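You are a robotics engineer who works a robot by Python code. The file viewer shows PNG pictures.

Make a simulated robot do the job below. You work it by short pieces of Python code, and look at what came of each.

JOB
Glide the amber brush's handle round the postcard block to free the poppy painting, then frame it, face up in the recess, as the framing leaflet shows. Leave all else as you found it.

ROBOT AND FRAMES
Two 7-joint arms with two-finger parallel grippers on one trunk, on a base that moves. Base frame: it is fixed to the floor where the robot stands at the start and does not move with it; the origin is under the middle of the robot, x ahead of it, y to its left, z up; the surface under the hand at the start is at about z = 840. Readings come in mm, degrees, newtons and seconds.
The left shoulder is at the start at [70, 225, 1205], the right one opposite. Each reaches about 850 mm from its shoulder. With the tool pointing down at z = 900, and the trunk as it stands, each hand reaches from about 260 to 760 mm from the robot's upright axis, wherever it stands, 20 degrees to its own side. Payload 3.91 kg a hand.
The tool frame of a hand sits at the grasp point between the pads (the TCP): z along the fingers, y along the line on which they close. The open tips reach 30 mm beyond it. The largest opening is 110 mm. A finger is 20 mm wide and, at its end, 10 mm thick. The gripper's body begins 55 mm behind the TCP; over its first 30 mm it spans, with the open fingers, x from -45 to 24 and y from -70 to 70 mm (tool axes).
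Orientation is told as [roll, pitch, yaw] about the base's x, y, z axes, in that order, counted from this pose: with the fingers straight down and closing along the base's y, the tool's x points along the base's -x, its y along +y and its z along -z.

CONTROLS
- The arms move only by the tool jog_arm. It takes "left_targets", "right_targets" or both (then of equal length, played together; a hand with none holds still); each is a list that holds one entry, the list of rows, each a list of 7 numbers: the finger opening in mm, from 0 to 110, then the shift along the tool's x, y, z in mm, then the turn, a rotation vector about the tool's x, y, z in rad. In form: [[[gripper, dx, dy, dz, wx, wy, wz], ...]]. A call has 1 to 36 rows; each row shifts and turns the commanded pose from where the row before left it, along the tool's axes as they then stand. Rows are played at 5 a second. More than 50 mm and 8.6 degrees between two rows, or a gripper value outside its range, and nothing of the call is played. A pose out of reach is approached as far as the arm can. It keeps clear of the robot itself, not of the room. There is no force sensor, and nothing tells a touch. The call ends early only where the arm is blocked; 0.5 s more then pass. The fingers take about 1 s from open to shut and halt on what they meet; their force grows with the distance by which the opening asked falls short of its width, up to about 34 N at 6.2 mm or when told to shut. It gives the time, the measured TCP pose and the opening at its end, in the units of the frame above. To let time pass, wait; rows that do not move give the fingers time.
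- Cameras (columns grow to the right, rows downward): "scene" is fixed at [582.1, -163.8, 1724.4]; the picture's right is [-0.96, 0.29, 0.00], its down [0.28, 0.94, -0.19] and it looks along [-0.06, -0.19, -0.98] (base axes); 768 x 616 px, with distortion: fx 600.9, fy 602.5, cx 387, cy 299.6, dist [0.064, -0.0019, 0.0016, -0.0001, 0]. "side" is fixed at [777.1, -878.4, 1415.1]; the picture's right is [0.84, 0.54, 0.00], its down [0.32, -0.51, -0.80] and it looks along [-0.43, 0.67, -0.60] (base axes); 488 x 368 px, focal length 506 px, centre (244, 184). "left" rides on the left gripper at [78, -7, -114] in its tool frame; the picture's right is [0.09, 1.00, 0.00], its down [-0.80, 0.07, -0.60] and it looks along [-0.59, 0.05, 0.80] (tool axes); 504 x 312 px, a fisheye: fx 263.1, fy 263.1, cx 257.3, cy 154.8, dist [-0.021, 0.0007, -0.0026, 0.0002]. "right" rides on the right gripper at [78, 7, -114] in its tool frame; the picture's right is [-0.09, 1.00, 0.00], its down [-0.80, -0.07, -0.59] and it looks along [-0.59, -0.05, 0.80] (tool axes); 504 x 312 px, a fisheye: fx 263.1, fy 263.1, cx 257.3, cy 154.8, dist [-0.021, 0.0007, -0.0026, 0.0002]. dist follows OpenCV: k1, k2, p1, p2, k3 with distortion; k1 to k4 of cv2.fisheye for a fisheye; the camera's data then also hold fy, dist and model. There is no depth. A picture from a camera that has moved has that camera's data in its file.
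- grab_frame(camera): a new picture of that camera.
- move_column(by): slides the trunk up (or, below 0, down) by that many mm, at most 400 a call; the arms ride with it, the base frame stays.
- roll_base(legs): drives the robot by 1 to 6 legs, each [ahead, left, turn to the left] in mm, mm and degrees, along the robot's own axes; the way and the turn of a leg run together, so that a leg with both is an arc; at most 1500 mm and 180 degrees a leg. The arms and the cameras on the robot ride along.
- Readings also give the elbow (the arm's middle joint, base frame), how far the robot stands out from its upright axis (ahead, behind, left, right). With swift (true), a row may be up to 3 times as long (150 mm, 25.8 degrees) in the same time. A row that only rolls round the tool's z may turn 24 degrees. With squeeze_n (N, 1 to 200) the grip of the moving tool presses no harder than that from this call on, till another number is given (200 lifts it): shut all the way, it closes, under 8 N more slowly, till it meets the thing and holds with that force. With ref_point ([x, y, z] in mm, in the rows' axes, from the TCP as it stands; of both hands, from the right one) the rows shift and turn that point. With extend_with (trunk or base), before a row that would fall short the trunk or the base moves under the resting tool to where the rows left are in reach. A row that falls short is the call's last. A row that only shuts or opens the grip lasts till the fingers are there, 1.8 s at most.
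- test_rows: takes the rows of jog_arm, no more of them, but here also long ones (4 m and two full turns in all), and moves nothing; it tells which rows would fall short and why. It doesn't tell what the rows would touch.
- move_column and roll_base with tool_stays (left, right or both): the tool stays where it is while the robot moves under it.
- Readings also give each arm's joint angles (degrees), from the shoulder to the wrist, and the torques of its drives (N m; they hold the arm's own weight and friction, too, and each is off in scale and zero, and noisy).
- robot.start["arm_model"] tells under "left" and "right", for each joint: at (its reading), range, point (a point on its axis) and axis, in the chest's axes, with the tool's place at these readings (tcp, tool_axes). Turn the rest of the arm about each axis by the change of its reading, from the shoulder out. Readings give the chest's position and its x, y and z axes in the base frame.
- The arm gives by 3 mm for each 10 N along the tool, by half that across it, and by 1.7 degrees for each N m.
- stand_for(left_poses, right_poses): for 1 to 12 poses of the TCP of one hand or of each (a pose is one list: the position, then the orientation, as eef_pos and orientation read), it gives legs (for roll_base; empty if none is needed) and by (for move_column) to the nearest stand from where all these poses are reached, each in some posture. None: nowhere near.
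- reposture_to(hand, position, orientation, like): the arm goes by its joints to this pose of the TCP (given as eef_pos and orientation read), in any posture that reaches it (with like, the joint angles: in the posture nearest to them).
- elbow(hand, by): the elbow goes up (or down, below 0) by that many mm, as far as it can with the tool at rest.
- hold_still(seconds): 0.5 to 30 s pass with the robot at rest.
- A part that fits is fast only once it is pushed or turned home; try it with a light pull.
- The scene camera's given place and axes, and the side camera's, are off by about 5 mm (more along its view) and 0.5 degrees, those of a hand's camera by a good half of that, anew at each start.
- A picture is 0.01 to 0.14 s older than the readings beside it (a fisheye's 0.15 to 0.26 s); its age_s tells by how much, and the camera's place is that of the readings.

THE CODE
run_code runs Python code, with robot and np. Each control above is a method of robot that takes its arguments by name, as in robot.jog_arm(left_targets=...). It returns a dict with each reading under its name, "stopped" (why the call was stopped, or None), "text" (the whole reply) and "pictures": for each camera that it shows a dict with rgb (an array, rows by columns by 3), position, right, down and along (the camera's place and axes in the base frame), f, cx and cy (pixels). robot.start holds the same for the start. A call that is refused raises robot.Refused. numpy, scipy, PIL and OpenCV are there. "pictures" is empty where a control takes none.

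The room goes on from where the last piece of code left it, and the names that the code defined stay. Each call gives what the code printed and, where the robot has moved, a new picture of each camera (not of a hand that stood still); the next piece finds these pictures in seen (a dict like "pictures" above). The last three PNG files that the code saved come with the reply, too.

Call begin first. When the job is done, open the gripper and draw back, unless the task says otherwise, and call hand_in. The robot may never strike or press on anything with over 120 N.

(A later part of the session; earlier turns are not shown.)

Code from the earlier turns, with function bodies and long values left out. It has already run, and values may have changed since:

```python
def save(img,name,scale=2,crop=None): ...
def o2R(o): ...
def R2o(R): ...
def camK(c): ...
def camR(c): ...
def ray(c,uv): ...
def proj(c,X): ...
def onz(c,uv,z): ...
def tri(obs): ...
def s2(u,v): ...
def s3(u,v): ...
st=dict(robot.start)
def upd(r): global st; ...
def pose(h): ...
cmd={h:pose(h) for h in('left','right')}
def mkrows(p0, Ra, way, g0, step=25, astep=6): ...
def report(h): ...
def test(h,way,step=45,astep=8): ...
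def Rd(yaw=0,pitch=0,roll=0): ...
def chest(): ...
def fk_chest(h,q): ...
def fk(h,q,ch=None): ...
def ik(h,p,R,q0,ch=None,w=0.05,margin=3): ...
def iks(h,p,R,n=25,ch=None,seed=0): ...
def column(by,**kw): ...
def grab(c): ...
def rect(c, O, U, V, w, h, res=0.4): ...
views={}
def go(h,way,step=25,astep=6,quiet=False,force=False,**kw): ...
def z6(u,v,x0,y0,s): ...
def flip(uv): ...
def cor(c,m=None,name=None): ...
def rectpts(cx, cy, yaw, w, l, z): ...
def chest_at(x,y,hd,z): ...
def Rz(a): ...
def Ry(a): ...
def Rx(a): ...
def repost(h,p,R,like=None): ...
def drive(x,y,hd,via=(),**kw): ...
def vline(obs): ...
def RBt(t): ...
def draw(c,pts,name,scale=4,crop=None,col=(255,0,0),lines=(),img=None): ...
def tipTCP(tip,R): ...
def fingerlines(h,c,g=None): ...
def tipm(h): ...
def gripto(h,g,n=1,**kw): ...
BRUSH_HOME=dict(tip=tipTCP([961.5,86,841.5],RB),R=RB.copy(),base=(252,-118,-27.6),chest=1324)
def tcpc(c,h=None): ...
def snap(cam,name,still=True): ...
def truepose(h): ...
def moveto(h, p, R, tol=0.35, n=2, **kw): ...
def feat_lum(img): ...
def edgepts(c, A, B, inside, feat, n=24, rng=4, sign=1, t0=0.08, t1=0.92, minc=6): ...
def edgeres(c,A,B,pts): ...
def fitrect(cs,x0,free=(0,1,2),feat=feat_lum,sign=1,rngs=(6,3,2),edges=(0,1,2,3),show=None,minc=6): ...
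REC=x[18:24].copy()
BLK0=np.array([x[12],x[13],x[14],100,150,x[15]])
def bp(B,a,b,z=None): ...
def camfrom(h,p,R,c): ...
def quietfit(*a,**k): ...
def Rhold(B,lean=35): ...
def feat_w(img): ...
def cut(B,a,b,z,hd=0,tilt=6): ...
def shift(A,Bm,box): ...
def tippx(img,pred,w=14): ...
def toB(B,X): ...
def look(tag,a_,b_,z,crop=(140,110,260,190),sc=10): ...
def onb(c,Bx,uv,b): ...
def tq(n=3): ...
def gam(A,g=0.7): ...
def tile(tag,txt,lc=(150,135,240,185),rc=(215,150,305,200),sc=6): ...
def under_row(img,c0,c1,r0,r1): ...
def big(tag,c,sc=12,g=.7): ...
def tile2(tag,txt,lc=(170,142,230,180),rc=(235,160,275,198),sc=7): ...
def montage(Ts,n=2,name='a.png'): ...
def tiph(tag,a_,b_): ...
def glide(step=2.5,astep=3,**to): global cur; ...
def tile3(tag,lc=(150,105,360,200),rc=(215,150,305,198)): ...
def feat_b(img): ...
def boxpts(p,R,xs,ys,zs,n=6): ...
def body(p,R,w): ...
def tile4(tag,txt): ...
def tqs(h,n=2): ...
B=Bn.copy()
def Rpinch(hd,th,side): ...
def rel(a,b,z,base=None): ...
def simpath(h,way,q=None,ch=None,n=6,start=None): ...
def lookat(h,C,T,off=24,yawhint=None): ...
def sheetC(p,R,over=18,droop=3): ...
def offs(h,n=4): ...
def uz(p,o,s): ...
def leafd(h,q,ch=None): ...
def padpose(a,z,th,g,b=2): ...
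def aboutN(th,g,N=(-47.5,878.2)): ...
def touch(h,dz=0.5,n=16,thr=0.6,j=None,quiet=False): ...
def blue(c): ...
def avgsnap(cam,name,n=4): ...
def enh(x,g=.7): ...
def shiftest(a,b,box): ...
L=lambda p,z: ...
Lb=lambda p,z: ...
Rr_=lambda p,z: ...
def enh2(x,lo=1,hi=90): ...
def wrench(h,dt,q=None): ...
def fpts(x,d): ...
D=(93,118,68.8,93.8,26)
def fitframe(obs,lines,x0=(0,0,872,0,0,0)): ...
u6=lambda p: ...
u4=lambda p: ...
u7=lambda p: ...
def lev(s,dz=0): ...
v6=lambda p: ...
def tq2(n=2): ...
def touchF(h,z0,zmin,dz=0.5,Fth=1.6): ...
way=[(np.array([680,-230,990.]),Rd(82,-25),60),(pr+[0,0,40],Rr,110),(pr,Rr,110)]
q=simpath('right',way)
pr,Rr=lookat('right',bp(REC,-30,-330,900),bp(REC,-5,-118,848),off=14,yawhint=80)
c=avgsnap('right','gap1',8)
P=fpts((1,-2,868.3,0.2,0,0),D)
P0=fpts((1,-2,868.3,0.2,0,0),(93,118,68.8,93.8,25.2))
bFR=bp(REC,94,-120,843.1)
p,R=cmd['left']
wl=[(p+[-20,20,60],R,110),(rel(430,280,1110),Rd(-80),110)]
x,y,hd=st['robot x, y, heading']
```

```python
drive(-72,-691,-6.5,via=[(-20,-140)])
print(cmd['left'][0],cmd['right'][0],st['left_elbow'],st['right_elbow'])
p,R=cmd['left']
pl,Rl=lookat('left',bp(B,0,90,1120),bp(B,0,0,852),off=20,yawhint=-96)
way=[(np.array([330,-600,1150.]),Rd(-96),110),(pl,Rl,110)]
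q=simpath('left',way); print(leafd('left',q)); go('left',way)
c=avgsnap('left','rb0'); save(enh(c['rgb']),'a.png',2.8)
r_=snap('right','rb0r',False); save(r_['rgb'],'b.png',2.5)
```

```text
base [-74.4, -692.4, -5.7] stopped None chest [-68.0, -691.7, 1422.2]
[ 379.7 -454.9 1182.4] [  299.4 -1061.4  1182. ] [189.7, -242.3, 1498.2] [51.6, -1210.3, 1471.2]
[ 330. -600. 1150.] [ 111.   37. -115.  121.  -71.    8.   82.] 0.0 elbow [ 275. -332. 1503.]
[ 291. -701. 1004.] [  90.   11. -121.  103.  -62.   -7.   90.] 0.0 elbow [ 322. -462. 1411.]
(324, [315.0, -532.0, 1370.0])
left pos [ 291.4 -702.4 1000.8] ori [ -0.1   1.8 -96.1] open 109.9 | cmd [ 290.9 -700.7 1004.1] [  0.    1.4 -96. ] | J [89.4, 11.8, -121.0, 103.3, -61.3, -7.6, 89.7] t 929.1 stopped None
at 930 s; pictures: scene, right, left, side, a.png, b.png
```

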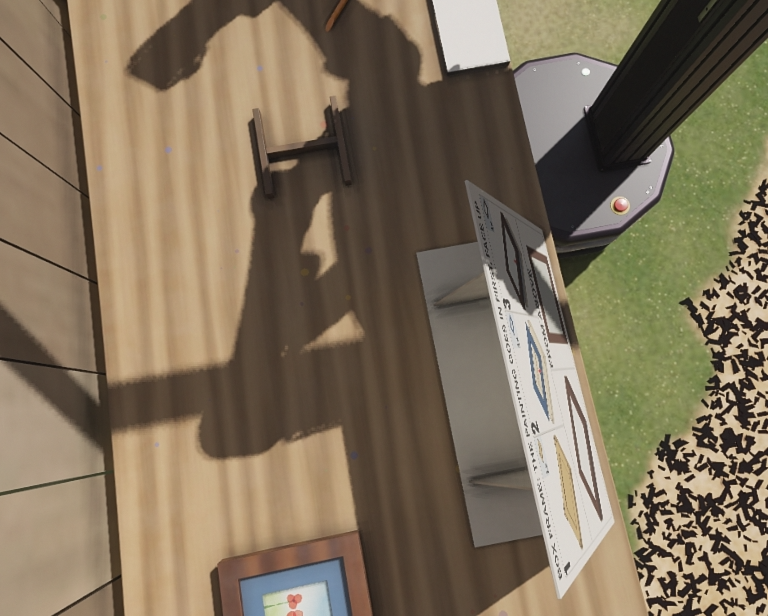

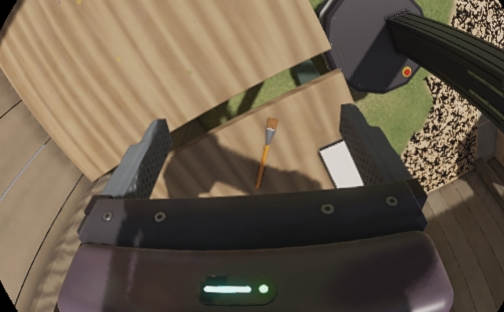

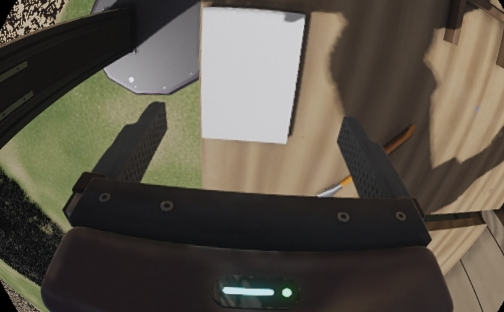

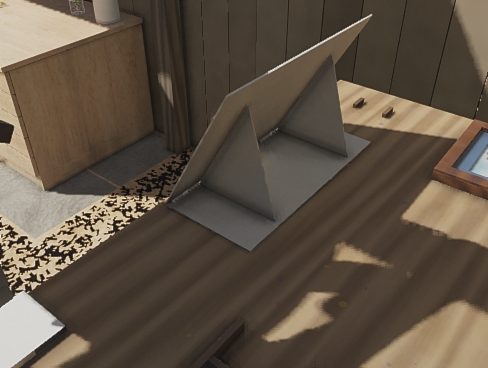

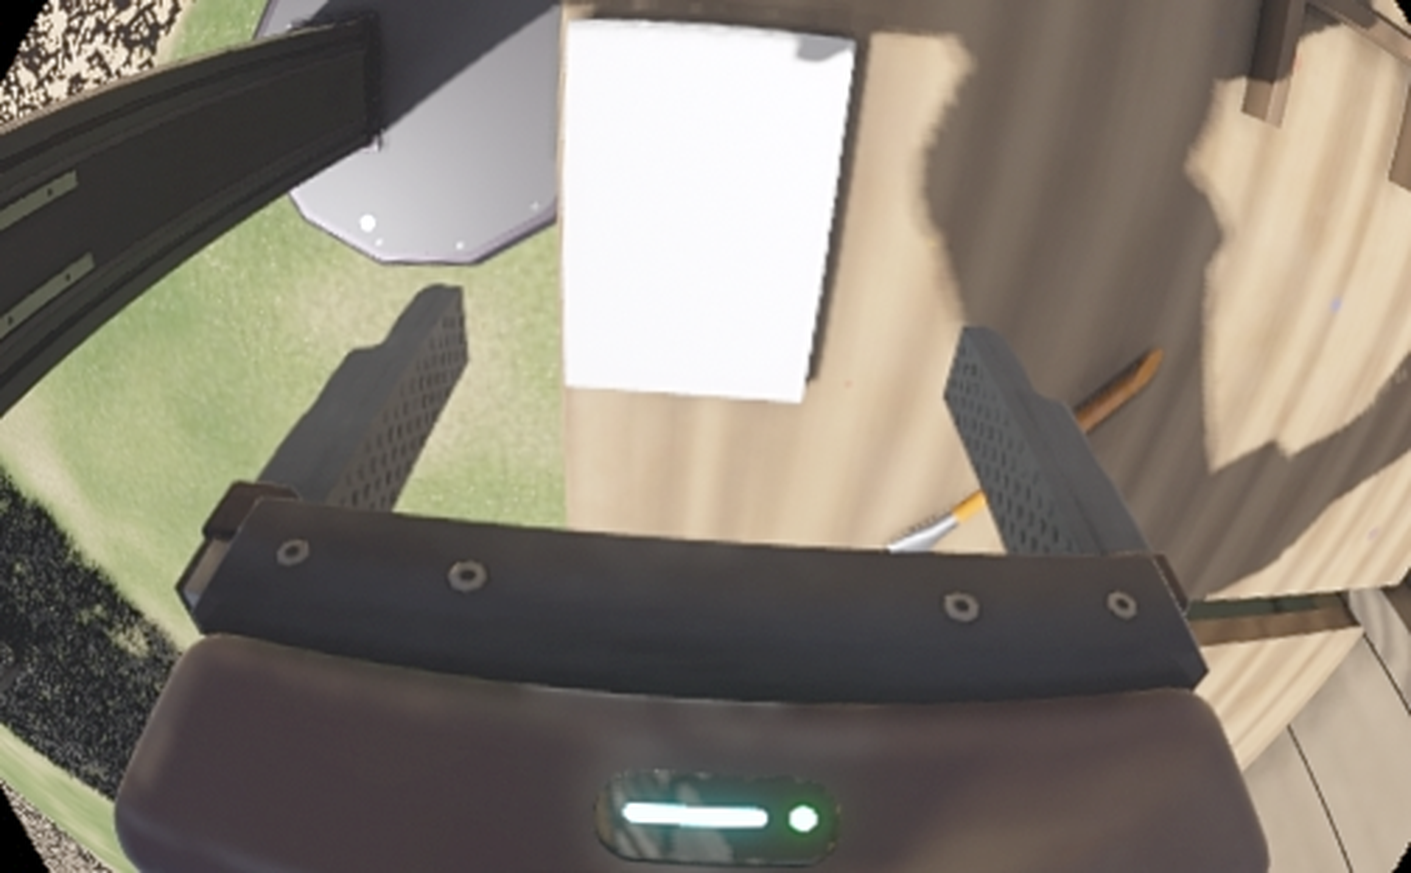

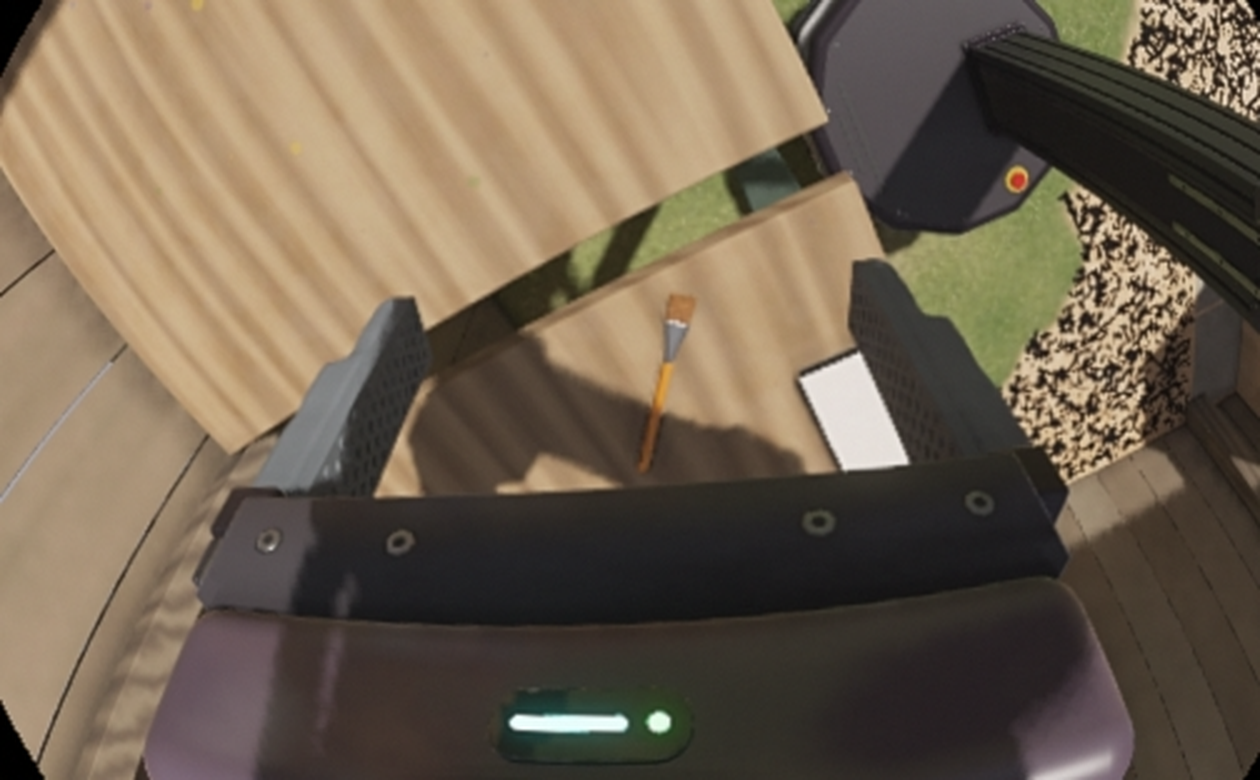

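```python
B2=fitrect([c],B,free=(0,1,2),feat=feat_w,rngs=(5,3,2))
column(-80)
RG=Rd(B2[2]-90)
go('left',[(tipTCP(bp(B2,0,0,900),RG),RG,110),(tipTCP(bp(B2,0,0,860),RG),RG,110,8)])
c=avgsnap('left','rb1'); save(enh(c['rgb'][0:200,110:400]),'a.png',4.5)
B3=fitrect([c],B2,free=(0,1,2),feat=feat_w,rngs=(5,3,2),edges=(0,1,2,3)); print(toB(B3,tipm('left')))
RG2=Rd(BLK0[2]+90)
mid=(bp(B2,0,0,900)+bp(BLK0,0,0,900))/2
q=simpath('left',[(tipTCP(bp(B2,30,40,880),RG),RG),(tipTCP(bp(BLK0,0,-70,880),Rd(-6)),Rd(-6)),(tipTCP(bp(BLK0,0,-70,880),RG2),RG2),(tipTCP(bp(BLK0,0,0,845),RG2),RG2)]); print(leafd('left',q))
```

```text
fit [285.21, -712.6, -5.81, 100.0, 150.0, 852.2] n [24, 24, 24, 24] med 0.27
col [-68.6, -696.5, 1340.1] None [-838.0, 102.0]
left pos [ 285.8 -712.3  887.9] ori [ -0.1  -0.1 -95.9] open 109.9 | cmd [ 285.2 -712.6  890. ] [  0.    0.  -95.8] | J [85.7, 10.2, -122.7, 100.2, -57.4, -10.0, 88.5] t 932.8 stopped None
fit [284.38, -712.91, -5.5, 100.0, 150.0, 852.2] n [13, 5, 24, 0] med 0.12
[[  1.4   0.9 858.2]]
[ 319. -676.  910.] [  90.   17. -123.  102.  -57.   -6.   83.] 0.0 elbow [ 318. -436. 1330.]
[ 365. -597.  910.] [  83.   34. -113.   99.  -64.  -10.  154.] 0.0 elbow [ 291. -350. 1300.]
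[ 365. -597.  910.] [   1.  -15.    8.  100.  -58. -108.  139.] 0.0 elbow [  40. -554. 1050.]
[ 372. -527.  875.] [   2.   -9.   16.   97.  -60. -101.  134.] 0.0 elbow [  43. -523. 1044.]
(116, [324.0, -471.0, 1051.0])
at 933 s; pictures: scene, right, left, side, a.png
```

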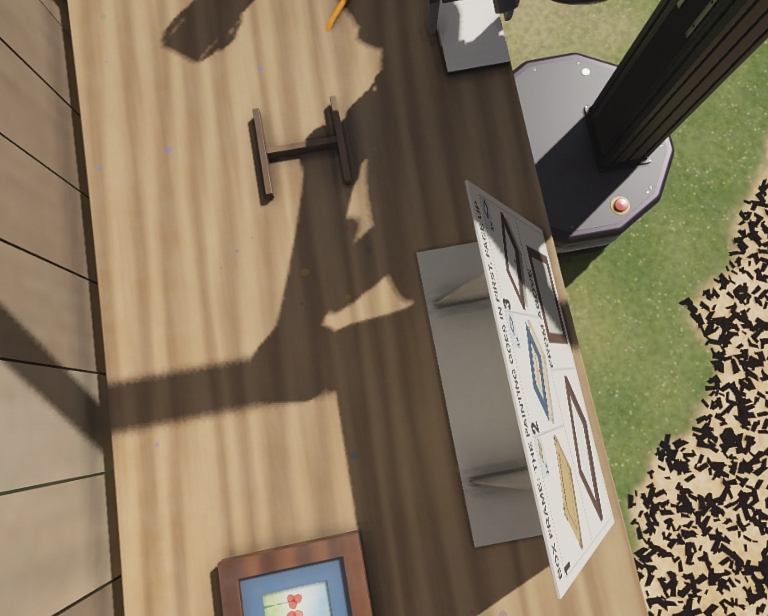

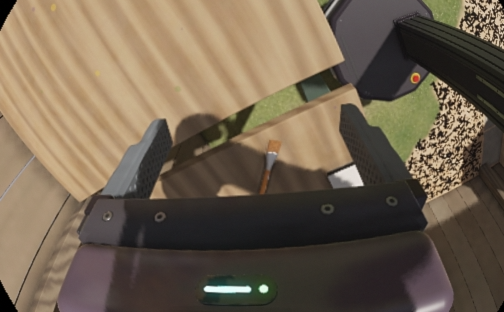

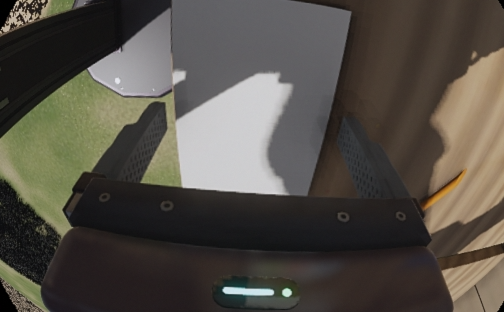

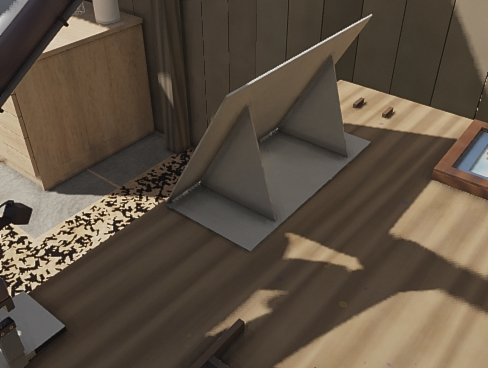

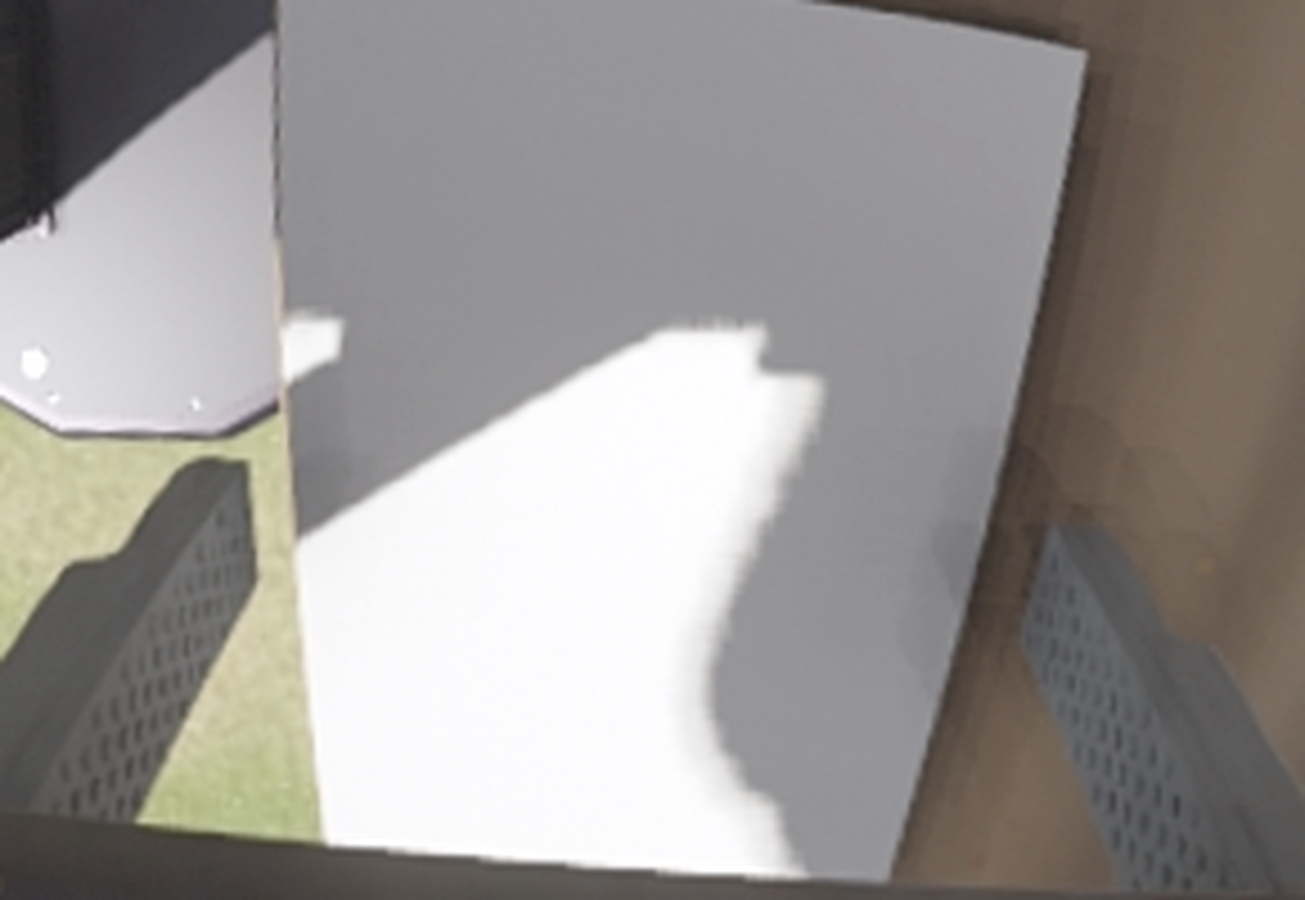

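```python
go('left',[(tipTCP(bp(B2,-1.2,0,856),RG),RG,110,3),(tipTCP(bp(B2,-1.2,0,845),RG),RG,110,3)])
print(tqs('left'),tipm('left'))
r=upd(robot.jog_arm(left_targets=[[[105.,0,0,0,0,0,0]]],squeeze_n=22)); gripto('left',0,1,squeeze_n=22)
c0=avgsnap('left','rb2')
p,R=cmd['left']; go('left',[(p+[0,0,5],R,0,1.5),(p+[0,0,18],R,0,4)])
c1=avgsnap('left','rb3'); save(np.hstack([enh(c0['rgb'][0:200,130:380]),enh(c1['rgb'][0:200,130:380])]),'a.png',3)
zc=cmd['left'][0][2]-30
way=[(tipTCP(bp(BLK0,0,-90,zc),RG),RG),(tipTCP(bp(BLK0,0,-90,zc),Rd(-186)),Rd(-186)),(tipTCP(bp(BLK0,0,-90,zc),RG2),RG2),(tipTCP(bp(BLK0,0,0,zc),RG2),RG2)]
q=simpath('left',way); print(leafd('left',q)); test('left',way)
```

```text
left pos [ 285.2 -713.4  873.2] ori [  0.   -0.1 -95.9] open 109.9 | cmd [ 284.  -712.5  875. ] [  0.    0.  -95.8] | J [83.9, 9.6, -123.6, 98.1, -56.1, -10.9, 87.3] t 934.7 stopped None
[14.04, -0.03, 6.79, 1.49, 0.01, 0.03, 0.08] [ 285.  -713.4  843.2]
left opening 99.6
left pos [ 285.2 -712.3  891.8] ori [  0.2   0.  -95.9] open 99.5 | cmd [ 284.  -712.5  893. ] [  0.    0.  -95.8] | J [86.1, 10.1, -122.8, 100.7, -57.5, -10.0, 89.0] t 939.9 stopped None
[ 363. -616.  893.] [  91.   24. -128.   97.  -52.   -4.   72.] 0.0 elbow [ 311. -397. 1333.]
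[ 363. -616.  893.] [ 101.   14. -144.   99.  -38.    3.   -9.] 0.0 elbow [ 317. -443. 1381.]
[ 363. -616.  893.] [ 101.   14. -144.   99.  -38.    3.  -99.] 0.0 elbow [ 317. -443. 1381.]
[ 372. -527.  893.] [ 100.   32. -144.  102.  -41.   -0. -114.] 0.0 elbow [ 295. -356. 1373.]
(152, [372.0, -527.0, 1040.0])
29 every row is in reach
at 940 s; pictures: scene, left, side, a.png
```

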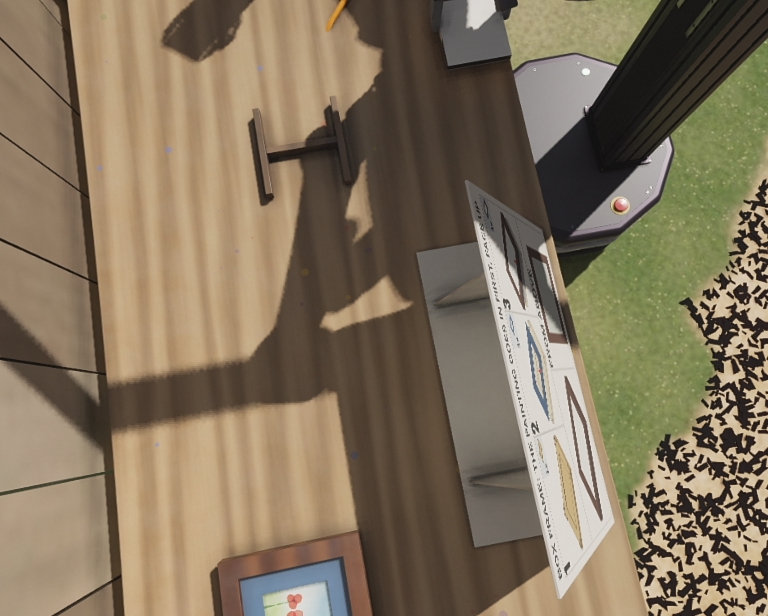

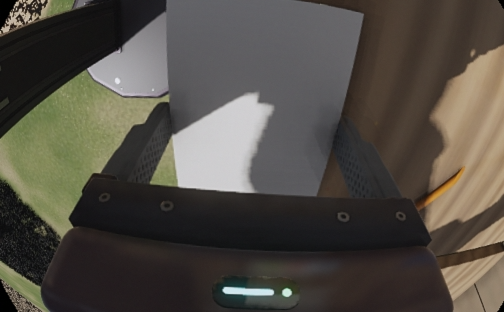

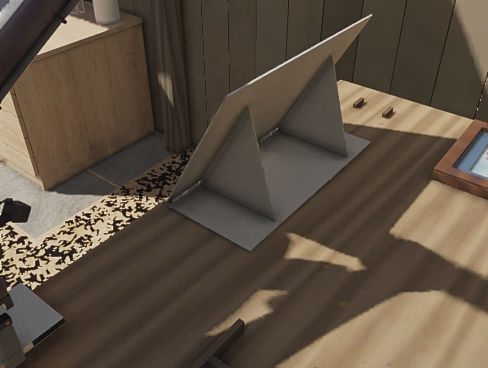

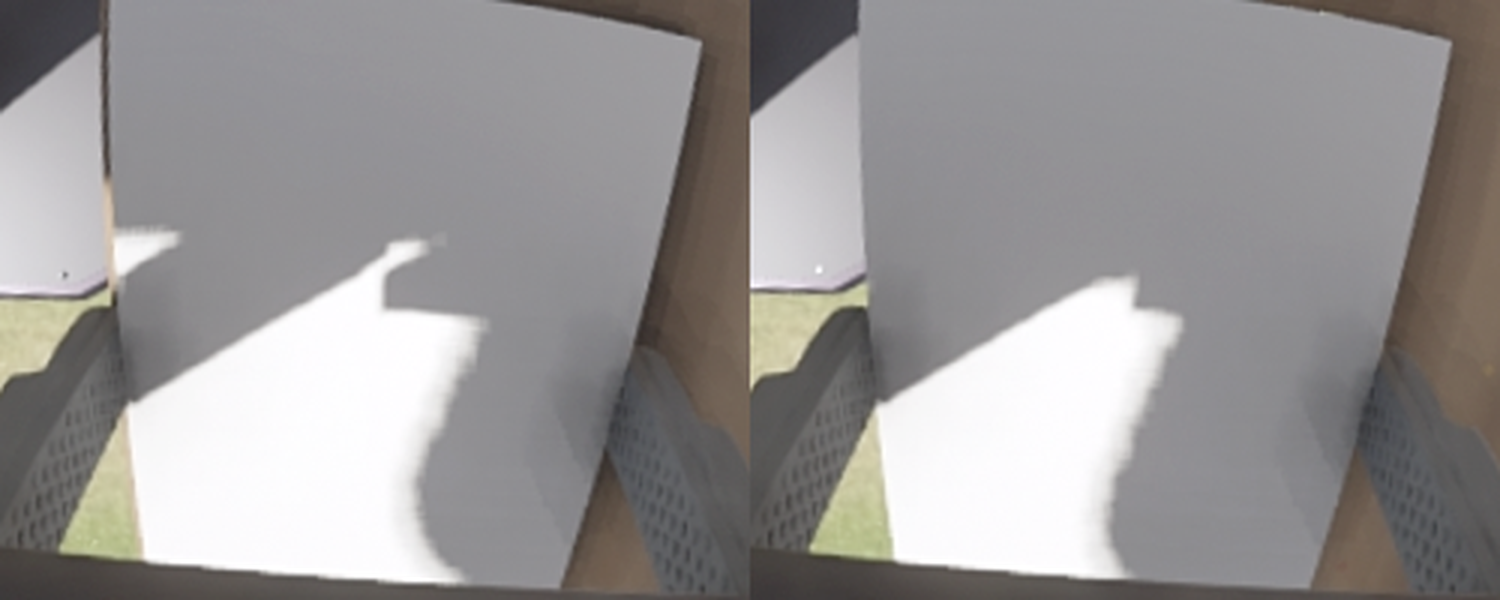

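```python
go('left',[w+(0,15) for w in way],astep=6)
print(leafd('left',st['left_joint angles']))
r=touchF('left',849,841,0.6,2.0)
gripto('left',110,2)
p,R=cmd['left']; go('left',[(p+[0,0,20],R,110,4),(p+[0,-20,120],R,110)])
c=avgsnap('left','rb4'); save(enh(c['rgb'][0:200,110:400]),'a.png',4.5)
fitrect([c],BLK0,free=(0,1,2),feat=feat_w,rngs=(6,3,2)); print(BLK0)
```

```text
left pos [ 372.3 -527.8  891.5] ori [-0.1  0.2 84.2] open 99.5 | cmd [ 371.9 -526.9  893. ] [ 0.   0.  84.2] | J [88.5, 42.3, -124.5, 101.1, -54.9, -7.6, -123.2] t 950.4 stopped None
(146, [354.0, -474.0, 1192.0])
left [ 372. -527.] [(846.6, 844.1, -0.8), (846.0, 844.1, -0.1), (845.4, 844.7, -0.1), (844.8, 844.7, -0.0), (844.2, 844.5, 2.2)]
left opening 110.0
left pos [ 372.8 -547.2  992.9] ori [-0.3  0.  84.1] open 110.0 | cmd [ 371.9 -546.9  994.2] [ 0.   0.  84.2] | J [99.3, 44.9, -117.4, 111.1, -68.0, -1.6, -115.6] t 967.8 stopped None
fit [375.09, -527.48, -5.71, 100.0, 150.0, 852.23] n [24, 24, 24, 24] med 0.2
[ 371.9 -526.9   -5.8  100.   150.   852.2]
at 968 s; pictures: scene, left, side, a.png
```

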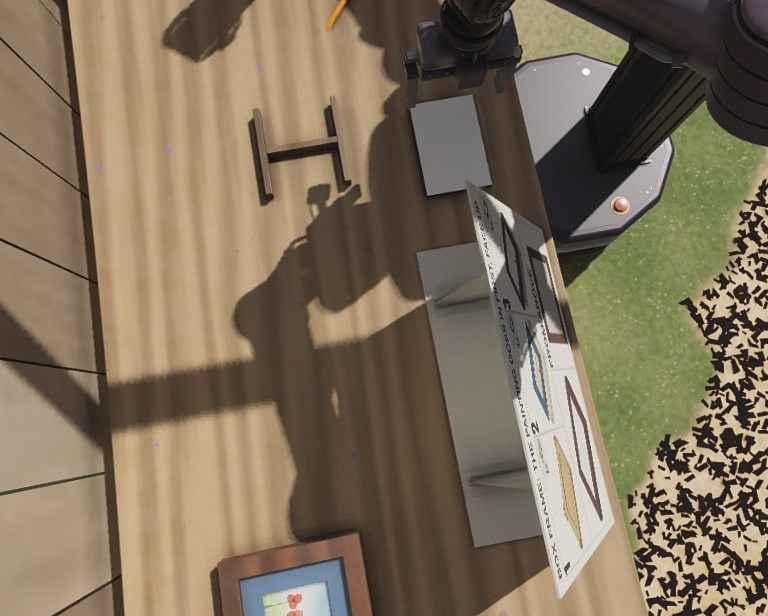

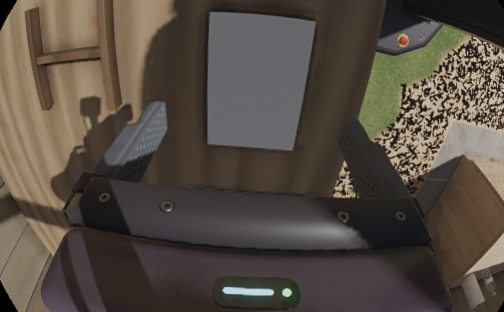

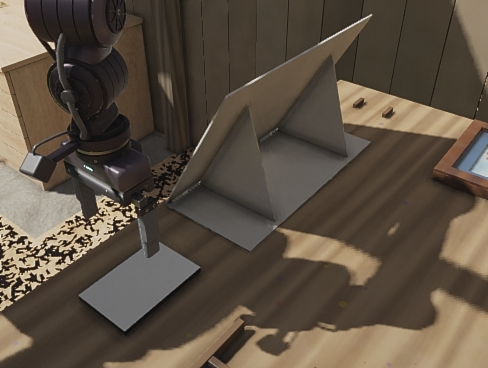

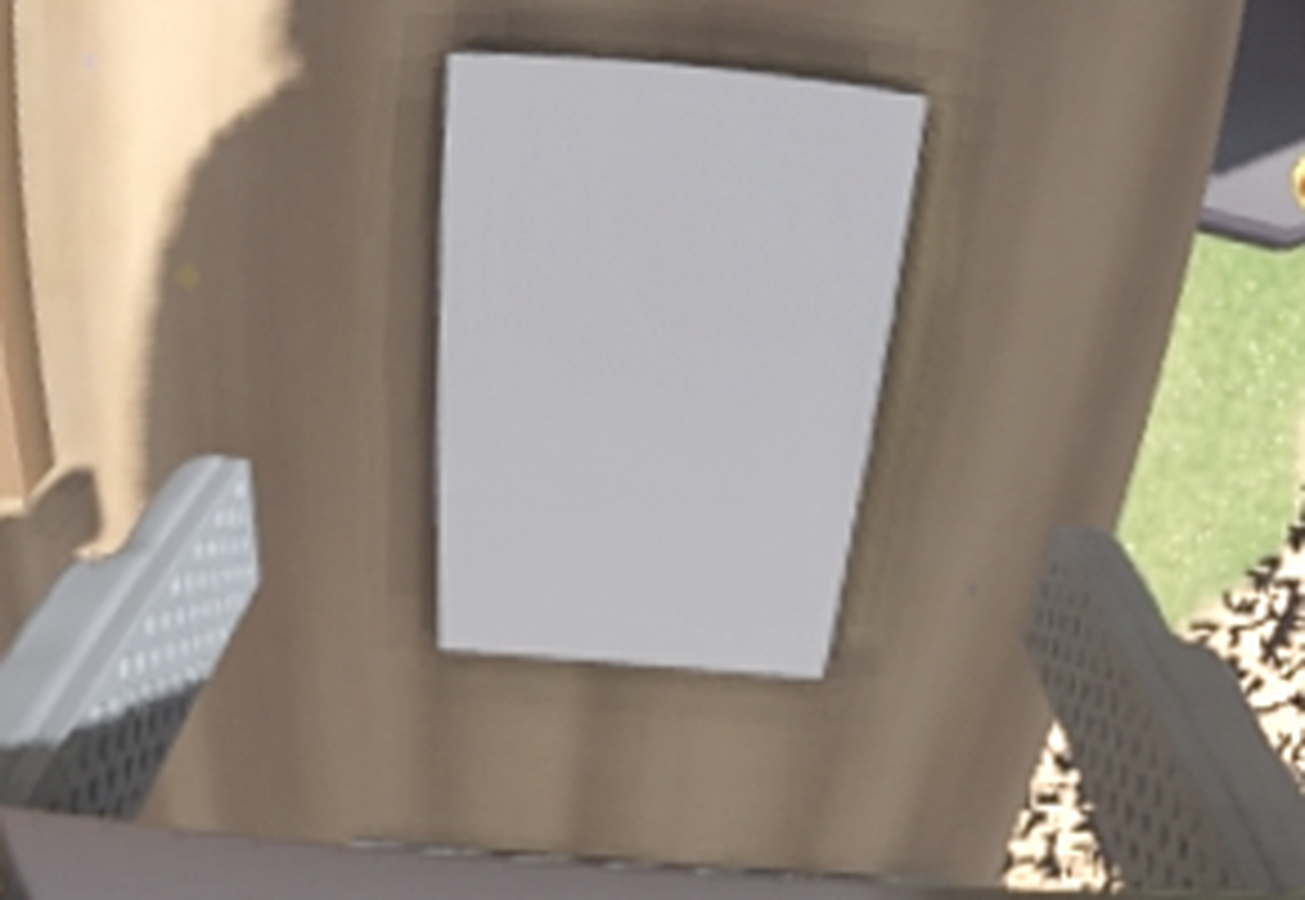

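```python
print(BRUSH_HOME)
pl,Rl=lookat('left',(490,-790,1080),(435,-842,845),off=18,yawhint=225)
way=[(np.array([400,-680,1000.]),Rd(155),60),(pl,Rl,110)]
q=simpath('left',way); go('left',way)
c=avgsnap('left','rbr0'); save(enh(c['rgb'][0:200,160:350]),'a.png',6)
k0=views['br2']; 
for k in ('br1','br2','br3','br4','br5'):
    print(k,np.round(views[k]['position']),views[k].get('hand'))
save(np.hstack([enh(views[k]['rgb'][0:200,170:340]) for k in('br2','br3','br4')]),'b.png',3)
```

```text
{'tip': array([957.9,  86.4, 871.3]), 'R': array([[ 0.1,  1. ,  0.1],
       [ 1. , -0.1, -0. ],
       [-0. ,  0.1, -1. ]]), 'base': (252, -118, -27.6), 'chest': 1324}
[ 400. -680. 1000.] [  90.   21. -104.   91.  -76.   -0.  -39.] 0.0 elbow [ 315. -416. 1335.]
[ 439. -849.  966.] [  80.  -20. -100.   32.  -79.    0.   13.] 0.6 elbow [ 276. -623. 1287.]
left pos [ 438.1 -849.   965.7] ori [  -0.2    0.4 -135.5] open 109.9 | cmd [ 439.2 -849.1  965.7] [  -0.5    0.2 -135.2] | J [85.7, -17.4, -111.3, 42.8, -73.3, 11.3, 23.0] t 974.3 stopped None
br1 [ 884.  191. 1036.] left
br2 [ 942.  166. 1022.] left
br3 [948. 167. 985.] left
br4 [ 920.  168. 1031.] left
br5 [ 362. -833. 1063.] right
at 975 s; pictures: scene, left, side, a.png, b.png
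```

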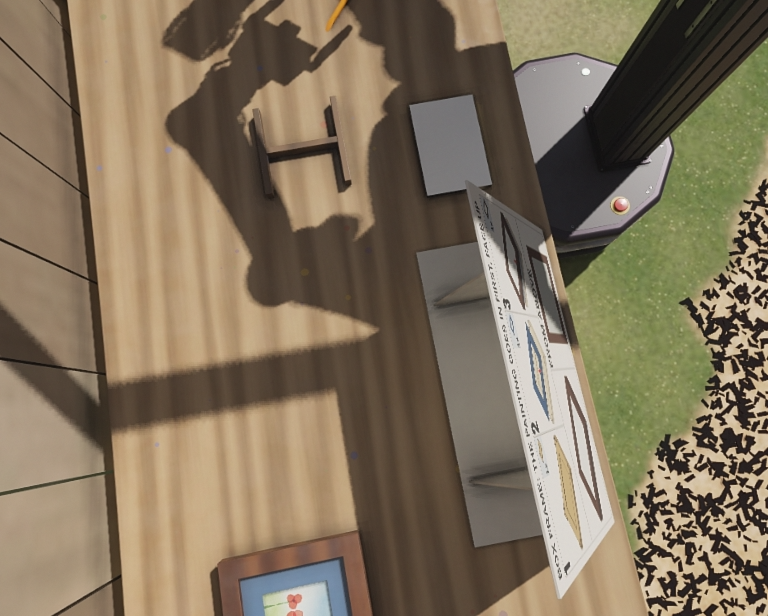

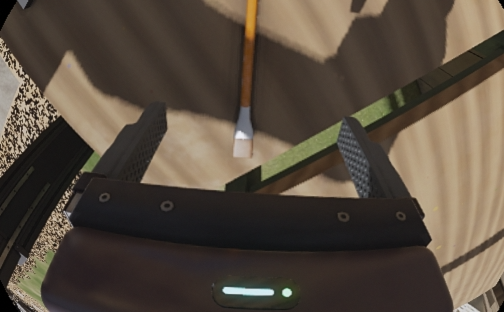

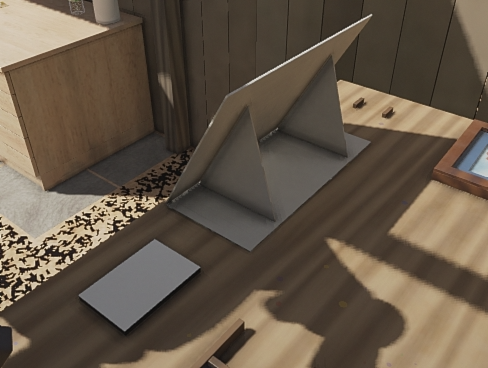

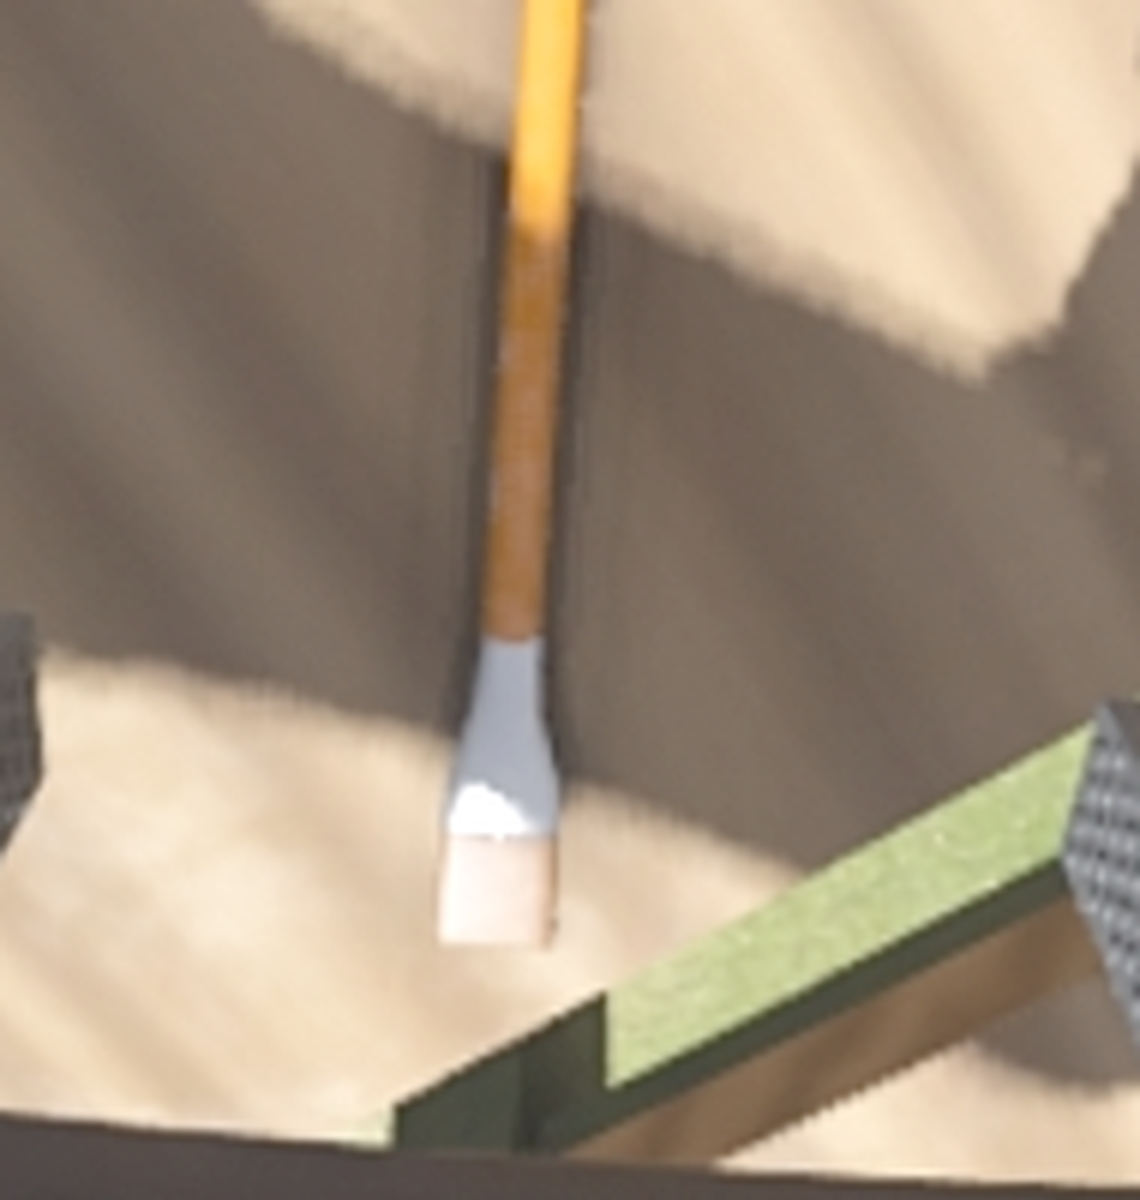

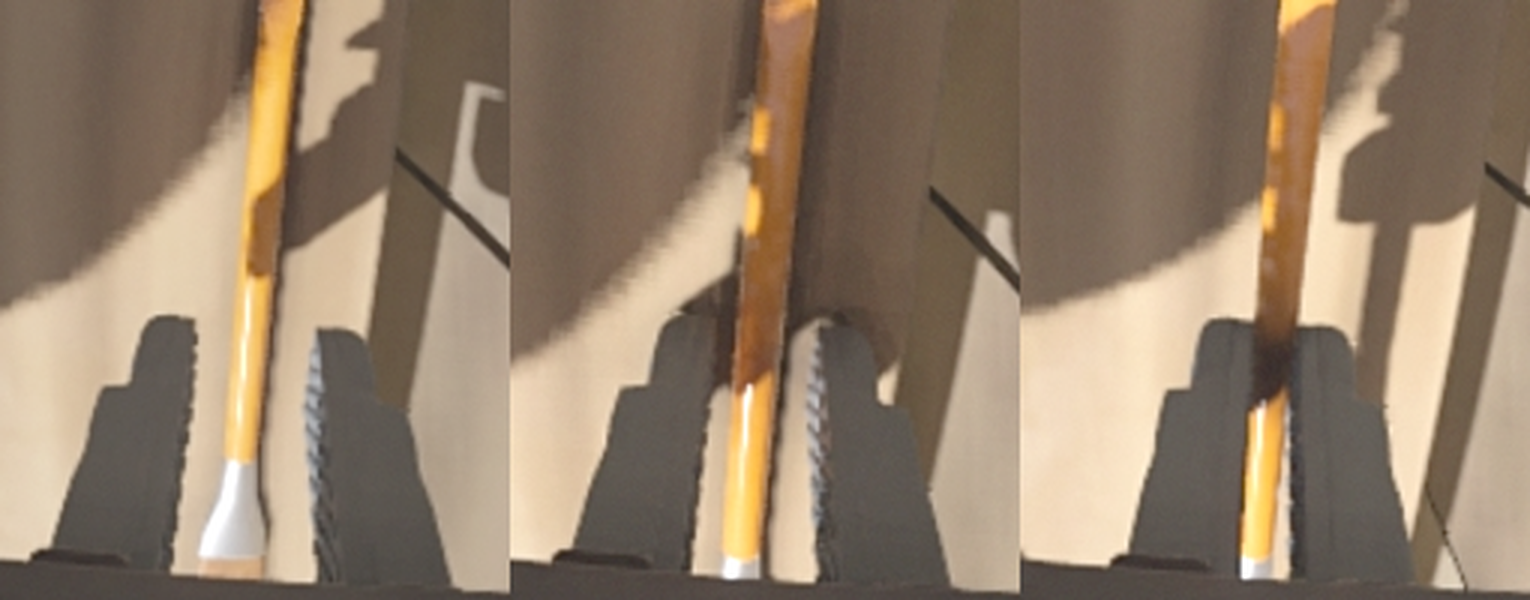

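```python
u=lambda p:uz(p,(160,0),6)
A_=onz(c,u((555,5)),845)[0]; F_=onz(c,u((511,640)),845)[0]; H_=onz(c,u((494,945)),844)[0]
d=(A_-H_); hdg=np.degrees(np.arctan2(d[1],d[0])); e=d/np.linalg.norm(d); print(A_,F_,H_,hdg)
G=F_+54*e; RBn=Rz(hdg-83)@RBt(7); print(G,R2o(RBn))
way=[(tipTCP(np.r_[G[:2],900],RBn),RBn,24),(tipTCP(np.r_[G[:2],856],RBn),RBn,24,10)]
simpath('left',way+[(tipTCP(np.r_[G[:2],842],RBn),RBn)]); test('left',[w[:3] for w in way]+[(tipTCP(np.r_[G[:2],840],RBn),RBn)])
go('left',way)
c=avgsnap('left','rbr1'); save(enh(c['rgb'][0:200,170:340]),'a.png',6)
s=snap('scene','rbr1c',False); save(enh(s['rgb'][0:60,300:380]),'b.png',10)
```

```text
[ 483.6 -796.2  845. ] [ 412.6 -868.   845. ] [ 369.1 -912.1  844. ] 45.34632497835387
[ 450.6 -829.6  845.3] [   7.     0.  -134.7]
[ 448. -827.  930.] [  82.   -7. -111.   55.  -63.    2.   26.] 0.0 elbow [ 305. -564. 1290.]
[ 448. -827.  886.] [  77.  -10. -114.   47.  -59.    2.   23.] 0.0 elbow [ 295. -577. 1264.]
[ 448. -827.  872.] [  76.  -12. -115.   45.  -58.    3.   22.] 0.0 elbow [ 290. -583. 1256.]
3 every row is in reach
left pos [ 446.6 -825.   884.7] ori [   7.2    0.2 -135. ] open 61.3 | cmd [ 448.  -827.   885.8] [   7.     0.  -134.7] | J [76.4, -9.2, -113.6, 48.9, -58.2, 0.2, 23.0] t 976.7 stopped None
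at 978 s; pictures: scene, left, side, a.png, b.png
```

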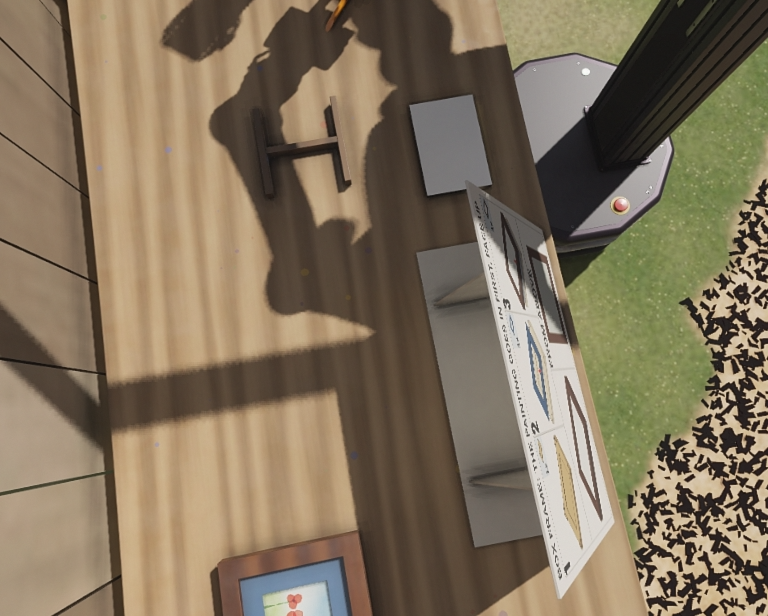

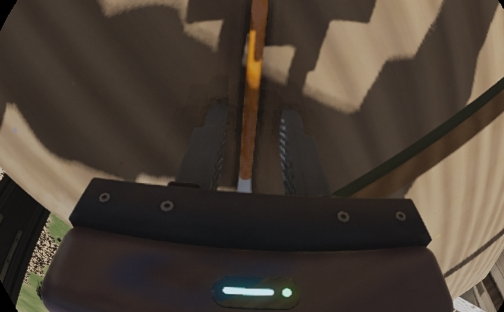

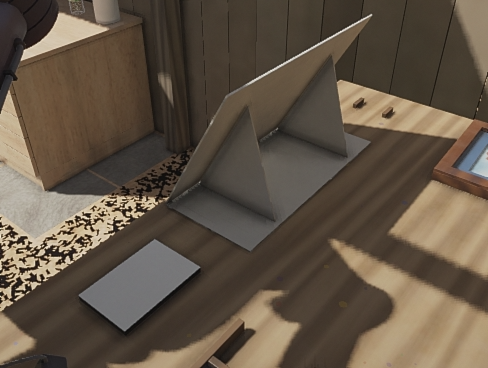

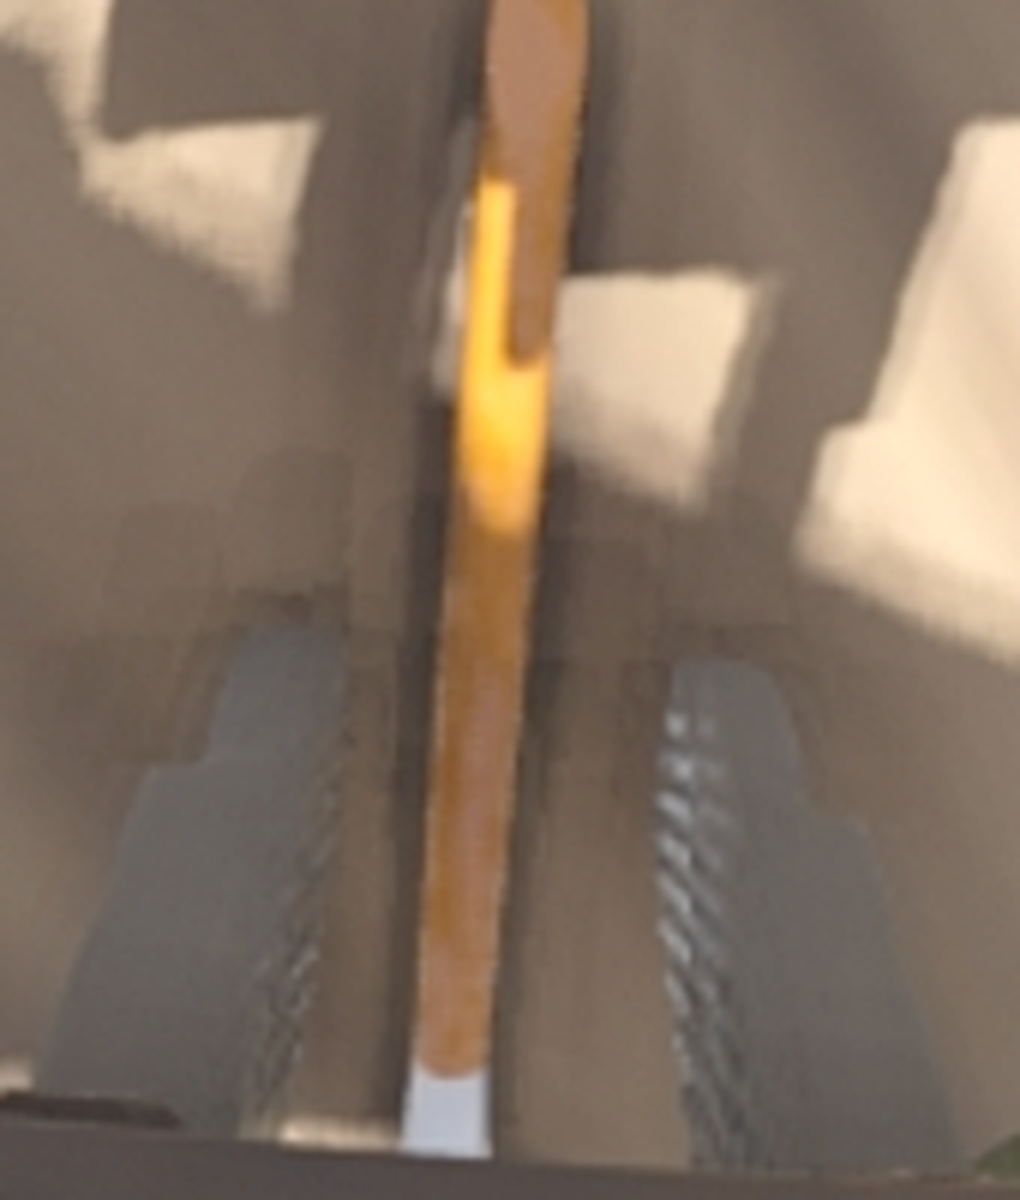

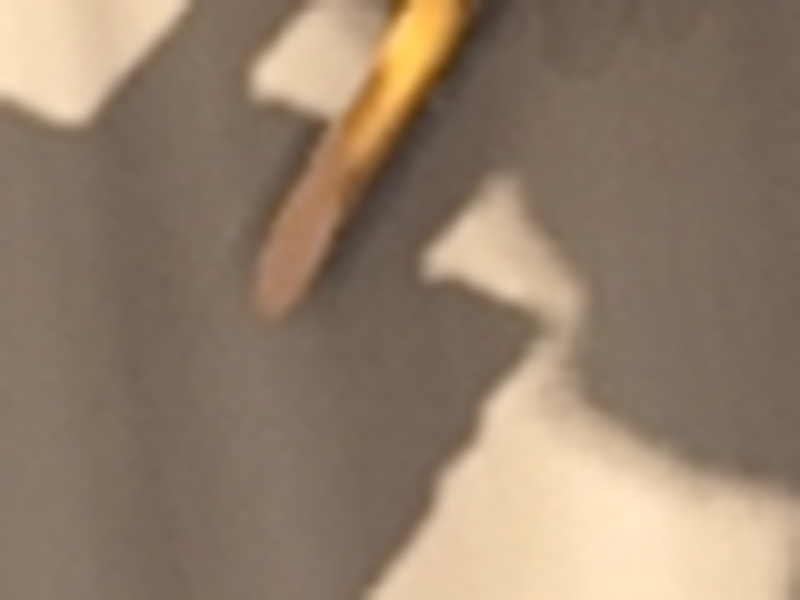

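```python
gripto('left',18,2,squeeze_n=200)
p,R=cmd['left']; yv=R[:,1].copy(); yv[2]=0
go('left',[(p-1.4*yv,R,18)])
r=touchF('left',846,838,0.6,1.5)
p,R=cmd['left']; go('left',[(p+[0,0,0.6],R,18)])
c0=avgsnap('left','rbr2')
gripto('left',0,1,squeeze_n=20)
ZG=(cmd['left'][0]+30*R[:,2])[2]; print('grip tip z',ZG,tipm('left'))
c1=avgsnap('left','rbr3')
p,R=cmd['left']; go('left',[(p+[0,0,8],R,0,2),(p+[0,0,50],R,0,12)])
c2=avgsnap('left','rbr4')
save(np.hstack([enh(k['rgb'][0:200,190:320]) for k in(c0,c1,c2)]),'a.png',3.8)
```

```text
left opening 18.3
left pos [ 447.1 -827.3  885.9] ori [   7.4    0.1 -134.9] open 18.3 | cmd [ 447.  -826.1  885.8] [   7.     0.  -134.7] | J [76.5, -8.8, -113.3, 49.8, -58.2, -0.2, 23.2] t 978.8 stopped None
left [ 447. -826.] [(845.4, 844.9, -0.3), (844.8, 844.9, -0.1), (844.2, 842.6, -0.3), (843.6, 842.6, -0.2), (843.0, 843.4, 1.9)]
left pos [ 446.9 -826.3  873.2] ori [   7.4    0.1 -134.8] open 18.4 | cmd [ 447.  -826.1  873.6] [   7.     0.  -134.7] | J [74.8, -9.8, -114.3, 47.0, -57.0, 0.1, 21.9] t 988.8 stopped None
left opening 7.3
grip tip z 843.8236154507604 [ 449.4 -828.9  843.6]
left pos [ 445.9 -823.7  922.6] ori [   7.3    0.2 -134.9] open 7.3 | cmd [ 447.  -826.1  923.6] [   7.     0.  -134.7] | J [80.5, -6.0, -109.9, 55.9, -62.5, -0.9, 25.2] t 992.9 stopped None
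at 993 s; pictures: scene, left, side, a.png
```

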